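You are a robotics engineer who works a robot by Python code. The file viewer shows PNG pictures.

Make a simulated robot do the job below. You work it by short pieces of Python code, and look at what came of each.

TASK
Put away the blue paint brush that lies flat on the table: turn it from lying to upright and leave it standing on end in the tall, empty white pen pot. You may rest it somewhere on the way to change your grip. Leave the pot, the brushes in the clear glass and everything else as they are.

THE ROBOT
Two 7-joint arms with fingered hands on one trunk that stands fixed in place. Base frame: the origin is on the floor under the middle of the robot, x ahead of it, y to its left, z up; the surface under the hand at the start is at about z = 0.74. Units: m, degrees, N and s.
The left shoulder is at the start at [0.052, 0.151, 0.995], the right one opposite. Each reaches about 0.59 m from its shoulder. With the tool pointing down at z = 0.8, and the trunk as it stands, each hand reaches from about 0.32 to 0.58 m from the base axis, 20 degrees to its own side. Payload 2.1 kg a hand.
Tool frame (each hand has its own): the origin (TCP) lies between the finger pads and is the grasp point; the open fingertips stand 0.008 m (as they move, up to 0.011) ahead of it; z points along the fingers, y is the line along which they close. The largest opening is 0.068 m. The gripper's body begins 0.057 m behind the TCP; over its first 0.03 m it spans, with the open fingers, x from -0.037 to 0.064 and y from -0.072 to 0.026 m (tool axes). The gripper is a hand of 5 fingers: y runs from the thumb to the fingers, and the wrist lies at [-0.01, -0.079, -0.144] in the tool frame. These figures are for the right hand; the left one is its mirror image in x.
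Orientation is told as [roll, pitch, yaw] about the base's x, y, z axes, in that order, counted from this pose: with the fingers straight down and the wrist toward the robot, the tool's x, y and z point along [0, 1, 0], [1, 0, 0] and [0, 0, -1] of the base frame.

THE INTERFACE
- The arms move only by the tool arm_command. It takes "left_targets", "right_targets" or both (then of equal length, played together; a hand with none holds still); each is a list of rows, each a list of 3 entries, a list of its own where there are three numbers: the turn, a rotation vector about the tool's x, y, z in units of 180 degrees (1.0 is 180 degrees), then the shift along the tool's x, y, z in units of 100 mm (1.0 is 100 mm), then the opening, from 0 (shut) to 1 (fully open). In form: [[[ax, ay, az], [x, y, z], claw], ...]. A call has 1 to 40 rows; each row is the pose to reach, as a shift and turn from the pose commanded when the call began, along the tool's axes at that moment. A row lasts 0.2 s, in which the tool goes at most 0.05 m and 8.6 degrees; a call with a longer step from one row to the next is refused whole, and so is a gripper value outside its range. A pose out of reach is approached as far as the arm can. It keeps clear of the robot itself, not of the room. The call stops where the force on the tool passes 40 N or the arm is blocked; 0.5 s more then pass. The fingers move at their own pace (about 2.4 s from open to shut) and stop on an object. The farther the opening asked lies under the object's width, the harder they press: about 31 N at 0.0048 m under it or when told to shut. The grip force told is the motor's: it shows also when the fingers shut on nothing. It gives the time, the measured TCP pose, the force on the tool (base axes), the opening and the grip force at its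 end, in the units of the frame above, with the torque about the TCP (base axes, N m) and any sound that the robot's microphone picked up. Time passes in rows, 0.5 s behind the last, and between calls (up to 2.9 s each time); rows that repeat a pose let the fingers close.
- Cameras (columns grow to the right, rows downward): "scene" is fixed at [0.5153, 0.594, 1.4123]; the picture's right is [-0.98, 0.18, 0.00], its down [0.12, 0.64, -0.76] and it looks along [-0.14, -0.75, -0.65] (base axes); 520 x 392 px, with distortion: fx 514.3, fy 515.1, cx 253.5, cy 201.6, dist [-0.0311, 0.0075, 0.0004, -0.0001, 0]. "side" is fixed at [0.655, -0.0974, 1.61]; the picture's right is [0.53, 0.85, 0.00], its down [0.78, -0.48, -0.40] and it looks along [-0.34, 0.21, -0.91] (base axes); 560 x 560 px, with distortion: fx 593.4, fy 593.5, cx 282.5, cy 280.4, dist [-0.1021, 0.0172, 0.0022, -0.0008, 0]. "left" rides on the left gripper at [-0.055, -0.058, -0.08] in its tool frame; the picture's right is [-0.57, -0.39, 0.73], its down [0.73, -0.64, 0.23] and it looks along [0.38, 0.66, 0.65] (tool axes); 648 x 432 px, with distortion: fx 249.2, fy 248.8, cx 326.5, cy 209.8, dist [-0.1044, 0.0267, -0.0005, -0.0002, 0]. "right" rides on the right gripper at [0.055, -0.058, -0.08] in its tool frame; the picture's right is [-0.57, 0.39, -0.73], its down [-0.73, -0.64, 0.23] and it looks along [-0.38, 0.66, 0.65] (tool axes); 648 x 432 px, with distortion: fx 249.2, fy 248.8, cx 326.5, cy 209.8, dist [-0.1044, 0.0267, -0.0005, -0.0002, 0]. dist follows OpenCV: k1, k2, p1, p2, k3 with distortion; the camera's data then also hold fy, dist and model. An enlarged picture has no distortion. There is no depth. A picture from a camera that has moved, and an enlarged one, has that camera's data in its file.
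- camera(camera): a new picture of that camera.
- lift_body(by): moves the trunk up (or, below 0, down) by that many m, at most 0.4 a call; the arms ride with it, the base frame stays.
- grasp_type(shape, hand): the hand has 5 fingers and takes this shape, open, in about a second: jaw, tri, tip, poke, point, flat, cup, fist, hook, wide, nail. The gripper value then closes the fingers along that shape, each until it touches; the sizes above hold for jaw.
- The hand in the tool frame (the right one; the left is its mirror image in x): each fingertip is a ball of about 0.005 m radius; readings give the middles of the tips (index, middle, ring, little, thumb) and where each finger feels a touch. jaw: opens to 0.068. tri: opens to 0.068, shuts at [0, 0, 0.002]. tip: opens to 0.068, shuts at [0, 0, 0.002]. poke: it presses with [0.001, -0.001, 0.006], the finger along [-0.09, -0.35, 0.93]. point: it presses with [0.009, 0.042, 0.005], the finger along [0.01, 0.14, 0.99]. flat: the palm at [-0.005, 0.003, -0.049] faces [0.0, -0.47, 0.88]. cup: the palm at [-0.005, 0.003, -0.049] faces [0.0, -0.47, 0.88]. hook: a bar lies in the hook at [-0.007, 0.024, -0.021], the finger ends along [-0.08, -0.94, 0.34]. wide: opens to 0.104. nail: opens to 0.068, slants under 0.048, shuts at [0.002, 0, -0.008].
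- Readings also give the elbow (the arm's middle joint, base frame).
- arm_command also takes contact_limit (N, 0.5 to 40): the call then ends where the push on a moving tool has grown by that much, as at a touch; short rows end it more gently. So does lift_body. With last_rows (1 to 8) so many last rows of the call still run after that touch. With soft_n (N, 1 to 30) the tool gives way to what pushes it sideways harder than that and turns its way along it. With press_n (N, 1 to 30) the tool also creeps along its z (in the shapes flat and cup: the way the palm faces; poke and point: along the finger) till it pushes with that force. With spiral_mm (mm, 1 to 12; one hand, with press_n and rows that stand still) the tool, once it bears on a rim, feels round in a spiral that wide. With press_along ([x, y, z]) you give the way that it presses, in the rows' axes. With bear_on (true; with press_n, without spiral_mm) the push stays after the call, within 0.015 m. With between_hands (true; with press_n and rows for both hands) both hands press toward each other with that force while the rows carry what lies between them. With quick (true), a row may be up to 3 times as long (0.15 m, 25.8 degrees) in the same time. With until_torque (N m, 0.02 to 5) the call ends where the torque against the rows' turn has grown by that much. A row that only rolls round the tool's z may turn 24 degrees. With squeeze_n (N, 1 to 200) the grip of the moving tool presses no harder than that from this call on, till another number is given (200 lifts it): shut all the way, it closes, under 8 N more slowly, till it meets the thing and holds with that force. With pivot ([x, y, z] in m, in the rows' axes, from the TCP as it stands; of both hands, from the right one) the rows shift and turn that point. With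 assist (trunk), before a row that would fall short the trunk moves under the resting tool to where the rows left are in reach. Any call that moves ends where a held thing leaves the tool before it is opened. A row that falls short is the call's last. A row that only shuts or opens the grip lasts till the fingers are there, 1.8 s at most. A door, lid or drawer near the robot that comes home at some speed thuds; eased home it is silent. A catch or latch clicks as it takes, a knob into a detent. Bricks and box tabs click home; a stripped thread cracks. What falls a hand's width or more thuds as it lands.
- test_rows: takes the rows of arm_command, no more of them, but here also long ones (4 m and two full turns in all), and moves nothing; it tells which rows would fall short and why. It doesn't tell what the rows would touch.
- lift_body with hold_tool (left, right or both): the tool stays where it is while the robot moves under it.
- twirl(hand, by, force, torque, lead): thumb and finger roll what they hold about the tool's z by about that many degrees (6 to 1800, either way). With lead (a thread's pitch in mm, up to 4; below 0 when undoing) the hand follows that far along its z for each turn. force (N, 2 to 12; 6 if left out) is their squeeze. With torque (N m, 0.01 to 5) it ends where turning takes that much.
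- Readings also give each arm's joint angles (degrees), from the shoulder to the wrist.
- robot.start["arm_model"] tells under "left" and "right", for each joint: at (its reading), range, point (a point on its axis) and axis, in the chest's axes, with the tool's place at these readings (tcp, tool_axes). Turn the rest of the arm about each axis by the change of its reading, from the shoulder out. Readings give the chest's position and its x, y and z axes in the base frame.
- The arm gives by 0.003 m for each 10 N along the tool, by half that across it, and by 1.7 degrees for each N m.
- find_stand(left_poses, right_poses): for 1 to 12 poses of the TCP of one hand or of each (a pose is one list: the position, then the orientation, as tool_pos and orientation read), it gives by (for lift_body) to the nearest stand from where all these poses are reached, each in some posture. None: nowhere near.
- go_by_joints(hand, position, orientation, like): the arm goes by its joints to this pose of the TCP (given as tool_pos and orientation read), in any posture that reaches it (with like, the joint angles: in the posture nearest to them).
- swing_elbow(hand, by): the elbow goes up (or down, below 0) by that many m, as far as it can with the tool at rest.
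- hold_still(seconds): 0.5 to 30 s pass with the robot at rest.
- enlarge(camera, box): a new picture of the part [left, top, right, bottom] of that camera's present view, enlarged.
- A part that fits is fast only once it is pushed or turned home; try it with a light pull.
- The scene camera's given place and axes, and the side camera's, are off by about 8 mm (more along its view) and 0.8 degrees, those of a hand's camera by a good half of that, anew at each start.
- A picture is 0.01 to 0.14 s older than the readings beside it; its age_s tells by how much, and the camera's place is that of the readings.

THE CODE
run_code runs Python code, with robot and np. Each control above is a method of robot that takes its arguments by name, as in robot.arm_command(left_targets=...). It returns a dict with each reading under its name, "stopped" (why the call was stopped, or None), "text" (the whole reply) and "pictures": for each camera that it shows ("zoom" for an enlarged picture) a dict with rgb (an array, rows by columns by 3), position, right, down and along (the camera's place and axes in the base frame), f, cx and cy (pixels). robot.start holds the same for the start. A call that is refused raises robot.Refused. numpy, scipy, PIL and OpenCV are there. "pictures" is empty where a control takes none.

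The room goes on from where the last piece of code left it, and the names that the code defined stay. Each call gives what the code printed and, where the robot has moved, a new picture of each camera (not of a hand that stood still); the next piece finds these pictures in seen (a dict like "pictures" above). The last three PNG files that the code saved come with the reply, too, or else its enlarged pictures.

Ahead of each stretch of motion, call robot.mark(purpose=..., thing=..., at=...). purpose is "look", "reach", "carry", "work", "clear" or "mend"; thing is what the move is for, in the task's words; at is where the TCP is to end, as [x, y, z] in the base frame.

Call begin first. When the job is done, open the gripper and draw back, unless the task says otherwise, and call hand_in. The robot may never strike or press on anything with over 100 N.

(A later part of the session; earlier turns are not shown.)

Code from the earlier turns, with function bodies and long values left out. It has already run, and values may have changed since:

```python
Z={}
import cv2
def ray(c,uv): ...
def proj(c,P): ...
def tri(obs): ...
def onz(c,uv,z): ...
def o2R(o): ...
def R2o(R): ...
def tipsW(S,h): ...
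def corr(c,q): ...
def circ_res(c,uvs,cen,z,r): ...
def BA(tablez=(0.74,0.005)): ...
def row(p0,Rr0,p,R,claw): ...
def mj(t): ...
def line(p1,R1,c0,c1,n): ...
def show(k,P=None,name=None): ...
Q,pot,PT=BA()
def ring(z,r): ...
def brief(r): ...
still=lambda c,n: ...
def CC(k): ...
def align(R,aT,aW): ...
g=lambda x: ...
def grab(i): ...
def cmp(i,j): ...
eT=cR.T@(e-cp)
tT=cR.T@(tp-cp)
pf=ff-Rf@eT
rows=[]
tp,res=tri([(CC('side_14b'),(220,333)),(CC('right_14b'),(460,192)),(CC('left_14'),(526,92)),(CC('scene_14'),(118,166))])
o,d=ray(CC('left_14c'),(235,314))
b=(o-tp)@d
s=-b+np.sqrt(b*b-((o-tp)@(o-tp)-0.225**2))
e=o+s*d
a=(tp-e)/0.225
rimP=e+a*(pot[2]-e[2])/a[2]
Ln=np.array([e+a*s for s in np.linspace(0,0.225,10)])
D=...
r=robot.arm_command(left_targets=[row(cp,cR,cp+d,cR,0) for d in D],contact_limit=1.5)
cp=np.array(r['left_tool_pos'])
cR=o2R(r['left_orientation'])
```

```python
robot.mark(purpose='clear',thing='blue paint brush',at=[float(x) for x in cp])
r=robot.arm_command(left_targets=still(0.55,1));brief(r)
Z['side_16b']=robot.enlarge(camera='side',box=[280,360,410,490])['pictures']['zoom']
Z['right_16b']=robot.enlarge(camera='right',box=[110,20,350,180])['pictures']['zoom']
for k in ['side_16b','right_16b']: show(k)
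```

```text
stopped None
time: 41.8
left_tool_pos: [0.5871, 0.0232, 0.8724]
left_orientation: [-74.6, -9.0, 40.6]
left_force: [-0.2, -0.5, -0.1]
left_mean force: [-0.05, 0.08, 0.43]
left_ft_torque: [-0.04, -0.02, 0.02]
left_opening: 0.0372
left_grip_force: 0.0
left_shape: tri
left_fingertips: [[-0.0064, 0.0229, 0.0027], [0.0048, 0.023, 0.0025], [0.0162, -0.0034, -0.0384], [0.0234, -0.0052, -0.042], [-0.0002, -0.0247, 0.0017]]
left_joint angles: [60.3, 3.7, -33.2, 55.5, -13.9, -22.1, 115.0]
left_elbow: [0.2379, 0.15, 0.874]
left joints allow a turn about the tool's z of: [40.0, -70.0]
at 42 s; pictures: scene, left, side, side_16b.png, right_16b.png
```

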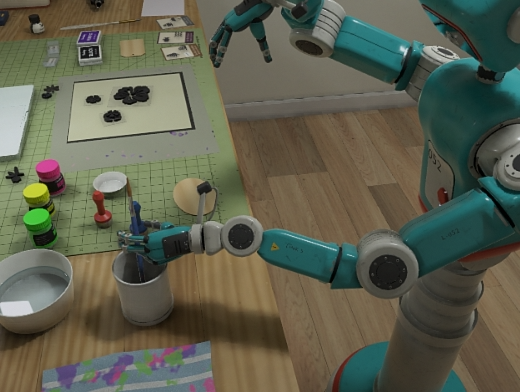

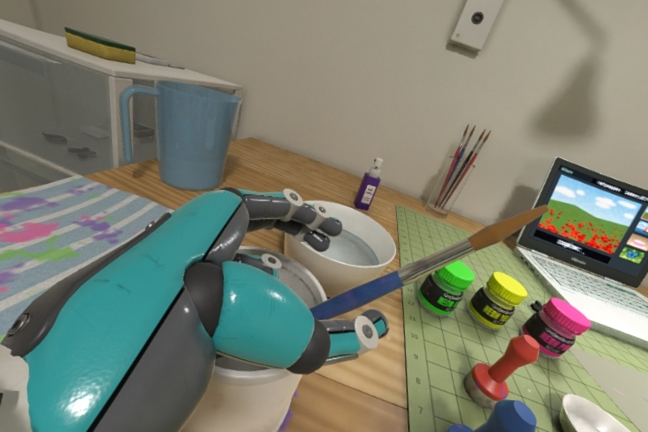

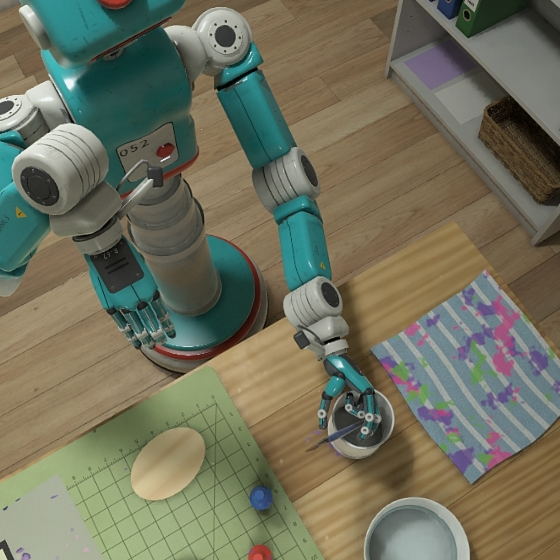

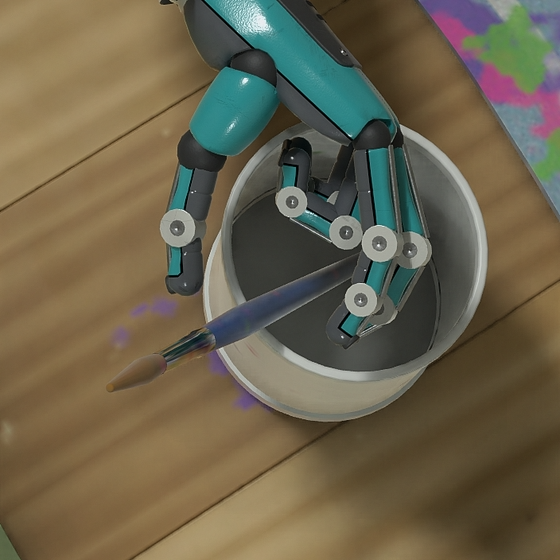

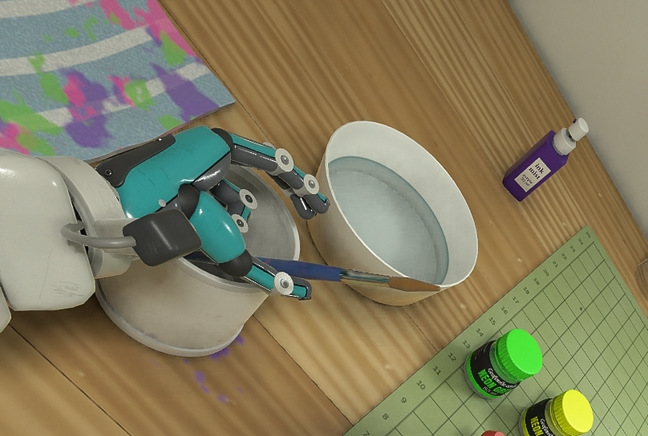

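```python
cp=np.array(r['left_tool_pos']);cR=o2R(r['left_orientation'])
tp,res=tri([(CC('side_16b'),(109,388)),(CC('right_16b'),(439,288))]);print('tip',tp,res)
pb=cp-cR[:,2]*0.15+np.array([0,0,0.035]);print(pb)
rows=line(pb,cR,0.55,1,10)
t=robot.test_rows(left_targets=rows);print(t['text'])
if 'every row' in t['text']:
    robot.mark(purpose='clear',thing='blue paint brush',at=[float(x) for x in pb])
    r=robot.arm_command(left_targets=rows);brief(r)
Z['side_17b']=robot.enlarge(camera='side',box=[280,360,410,490])['pictures']['zoom']
Z['right_17b']=robot.enlarge(camera='right',box=[110,20,350,180])['pictures']['zoom']
Z['scene_17b']=robot.enlarge(camera='scene',box=[30,155,260,329])['pictures']['zoom']
for k in ['side_17b','right_17b','scene_17b']: show(k,ring(pot[2],pot[3])[::3])
```

```text
tip [ 0.5879 -0.0367  0.9247] [array([-0. , -0.7, -0.1]), array([0. , 0.7, 0.1])]
[0.4883 0.1289 0.9467]
every row is in reach
left fingertips at the last pose, as now bent (base frame): [[0.507, 0.14, 0.954], [0.506, 0.143, 0.944], [0.459, 0.159, 0.94], [0.455, 0.162, 0.933], [0.47, 0.111, 0.941]]
stopped None
time: 45.0
left_tool_pos: [0.4881, 0.1293, 0.9444]
left_orientation: [-74.6, -8.9, 40.6]
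left_force: [0.2, 0.0, -0.1]
left_ft_torque: [-0.01, 0.0, -0.01]
left_opening: 0.0642
left_grip_force: 0.0
left_shape: tri
left_fingertips: [[-0.0058, 0.0381, 0.002], [0.0061, 0.0389, 0.0032], [0.0158, -0.0033, -0.0371], [0.024, -0.0061, -0.0404], [0.0, -0.0396, 0.0018]]
left_joint angles: [47.5, 41.7, -29.3, 111.4, 14.7, -46.9, 112.4]
left_elbow: [0.1783, 0.2894, 0.8755]
left joints allow a turn about the tool's z of: [350.0, -140.0]
side_17b [[431.2, 360.2], [485.7, 275.5], [462.6, 175.0], [377.9, 116.8], [280.3, 132.3], [224.4, 213.2], [243.8, 314.8], [329.8, 376.8]]
right_17b [[278.5, 193.6], [223.6, 151.9], [161.6, 143.9], [132.0, 181.2], [160.2, 242.2], [224.8, 283.2], [281.1, 281.4], [300.9, 244.7]]
scene_17b [[186.2, 253.1], [204.0, 284.2], [250.3, 292.6], [295.5, 272.5], [311.9, 237.4], [292.0, 208.7], [248.8, 201.5], [205.5, 219.2]]
at 45 s; pictures: scene, left, side, side_17b.png, right_17b.png, scene_17b.png
```

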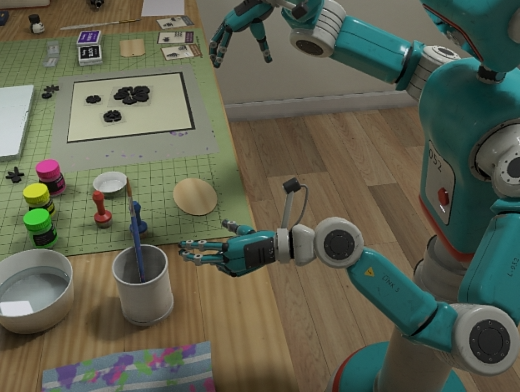

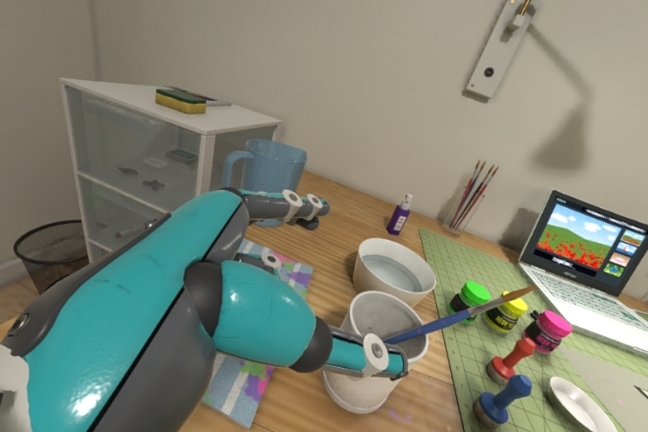

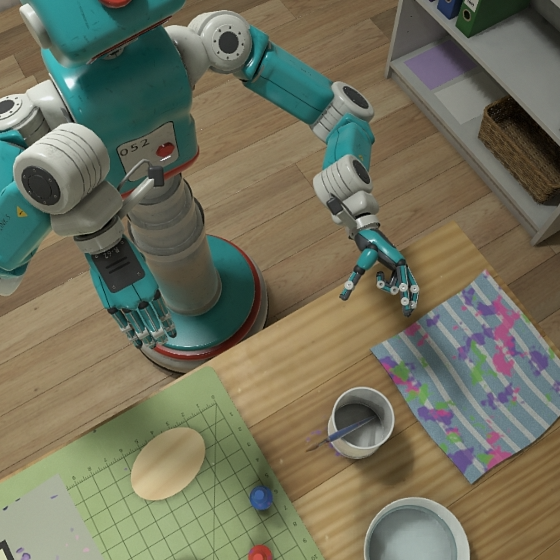

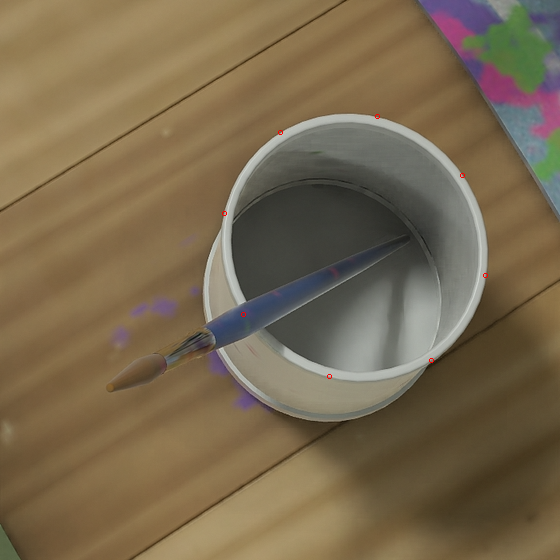

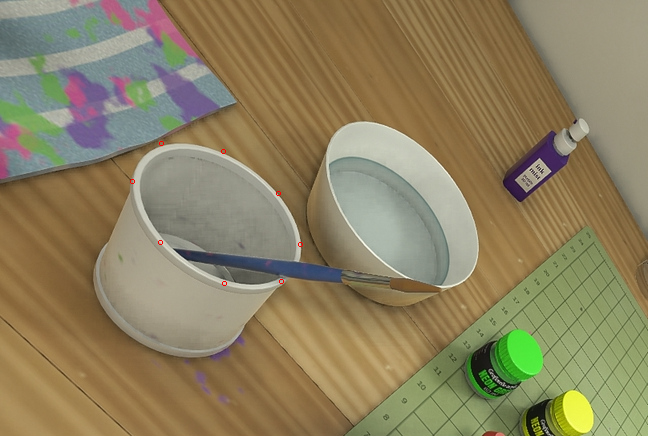

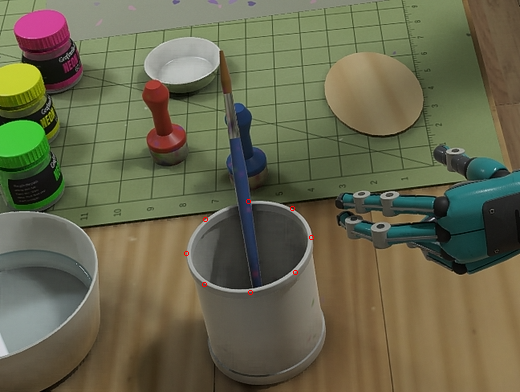

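```python
tp2,res=tri([(CC('side_17b'),(109,388)),(CC('right_17b'),(440,289)),(CC('scene_17b'),(221,49))]);print(tp2,res,tp2-tp)
o,d=ray(CC('side_17b'),(409,238))
b=(o-tp2)@d;s=-b+np.sqrt(b*b-((o-tp2)@(o-tp2)-0.225**2));e=o+s*d
print('foot',e,np.linalg.norm(e[:2]-pot[:2]),'lean',np.degrees(np.arccos((tp2-e)[2]/0.225)))
a=Z['side_16b']['rgb'][300:420,90:270].astype(float);b=Z['side_17b']['rgb'][300:420,90:270].astype(float)
print(cv2.phaseCorrelate(a.mean(2),b.mean(2)))
```

```text
[ 0.5878 -0.0365  0.9263] [array([-0.3, -0.4, -0. ]), array([0.4, 0.1, 0.4]), array([-0.1,  0.3, -0.4])] [-0.0001  0.0002  0.0016]
foot [0.5817 0.0959 0.7445] 0.03616937131078708 lean 36.08041516736005
((0.06024881054761977, -0.05204465706318473), 0.8224295777832591)
at 45 s; pictures: none, as the robot has not moved
```

Request:
hand_in()

```text
Handed in.
```

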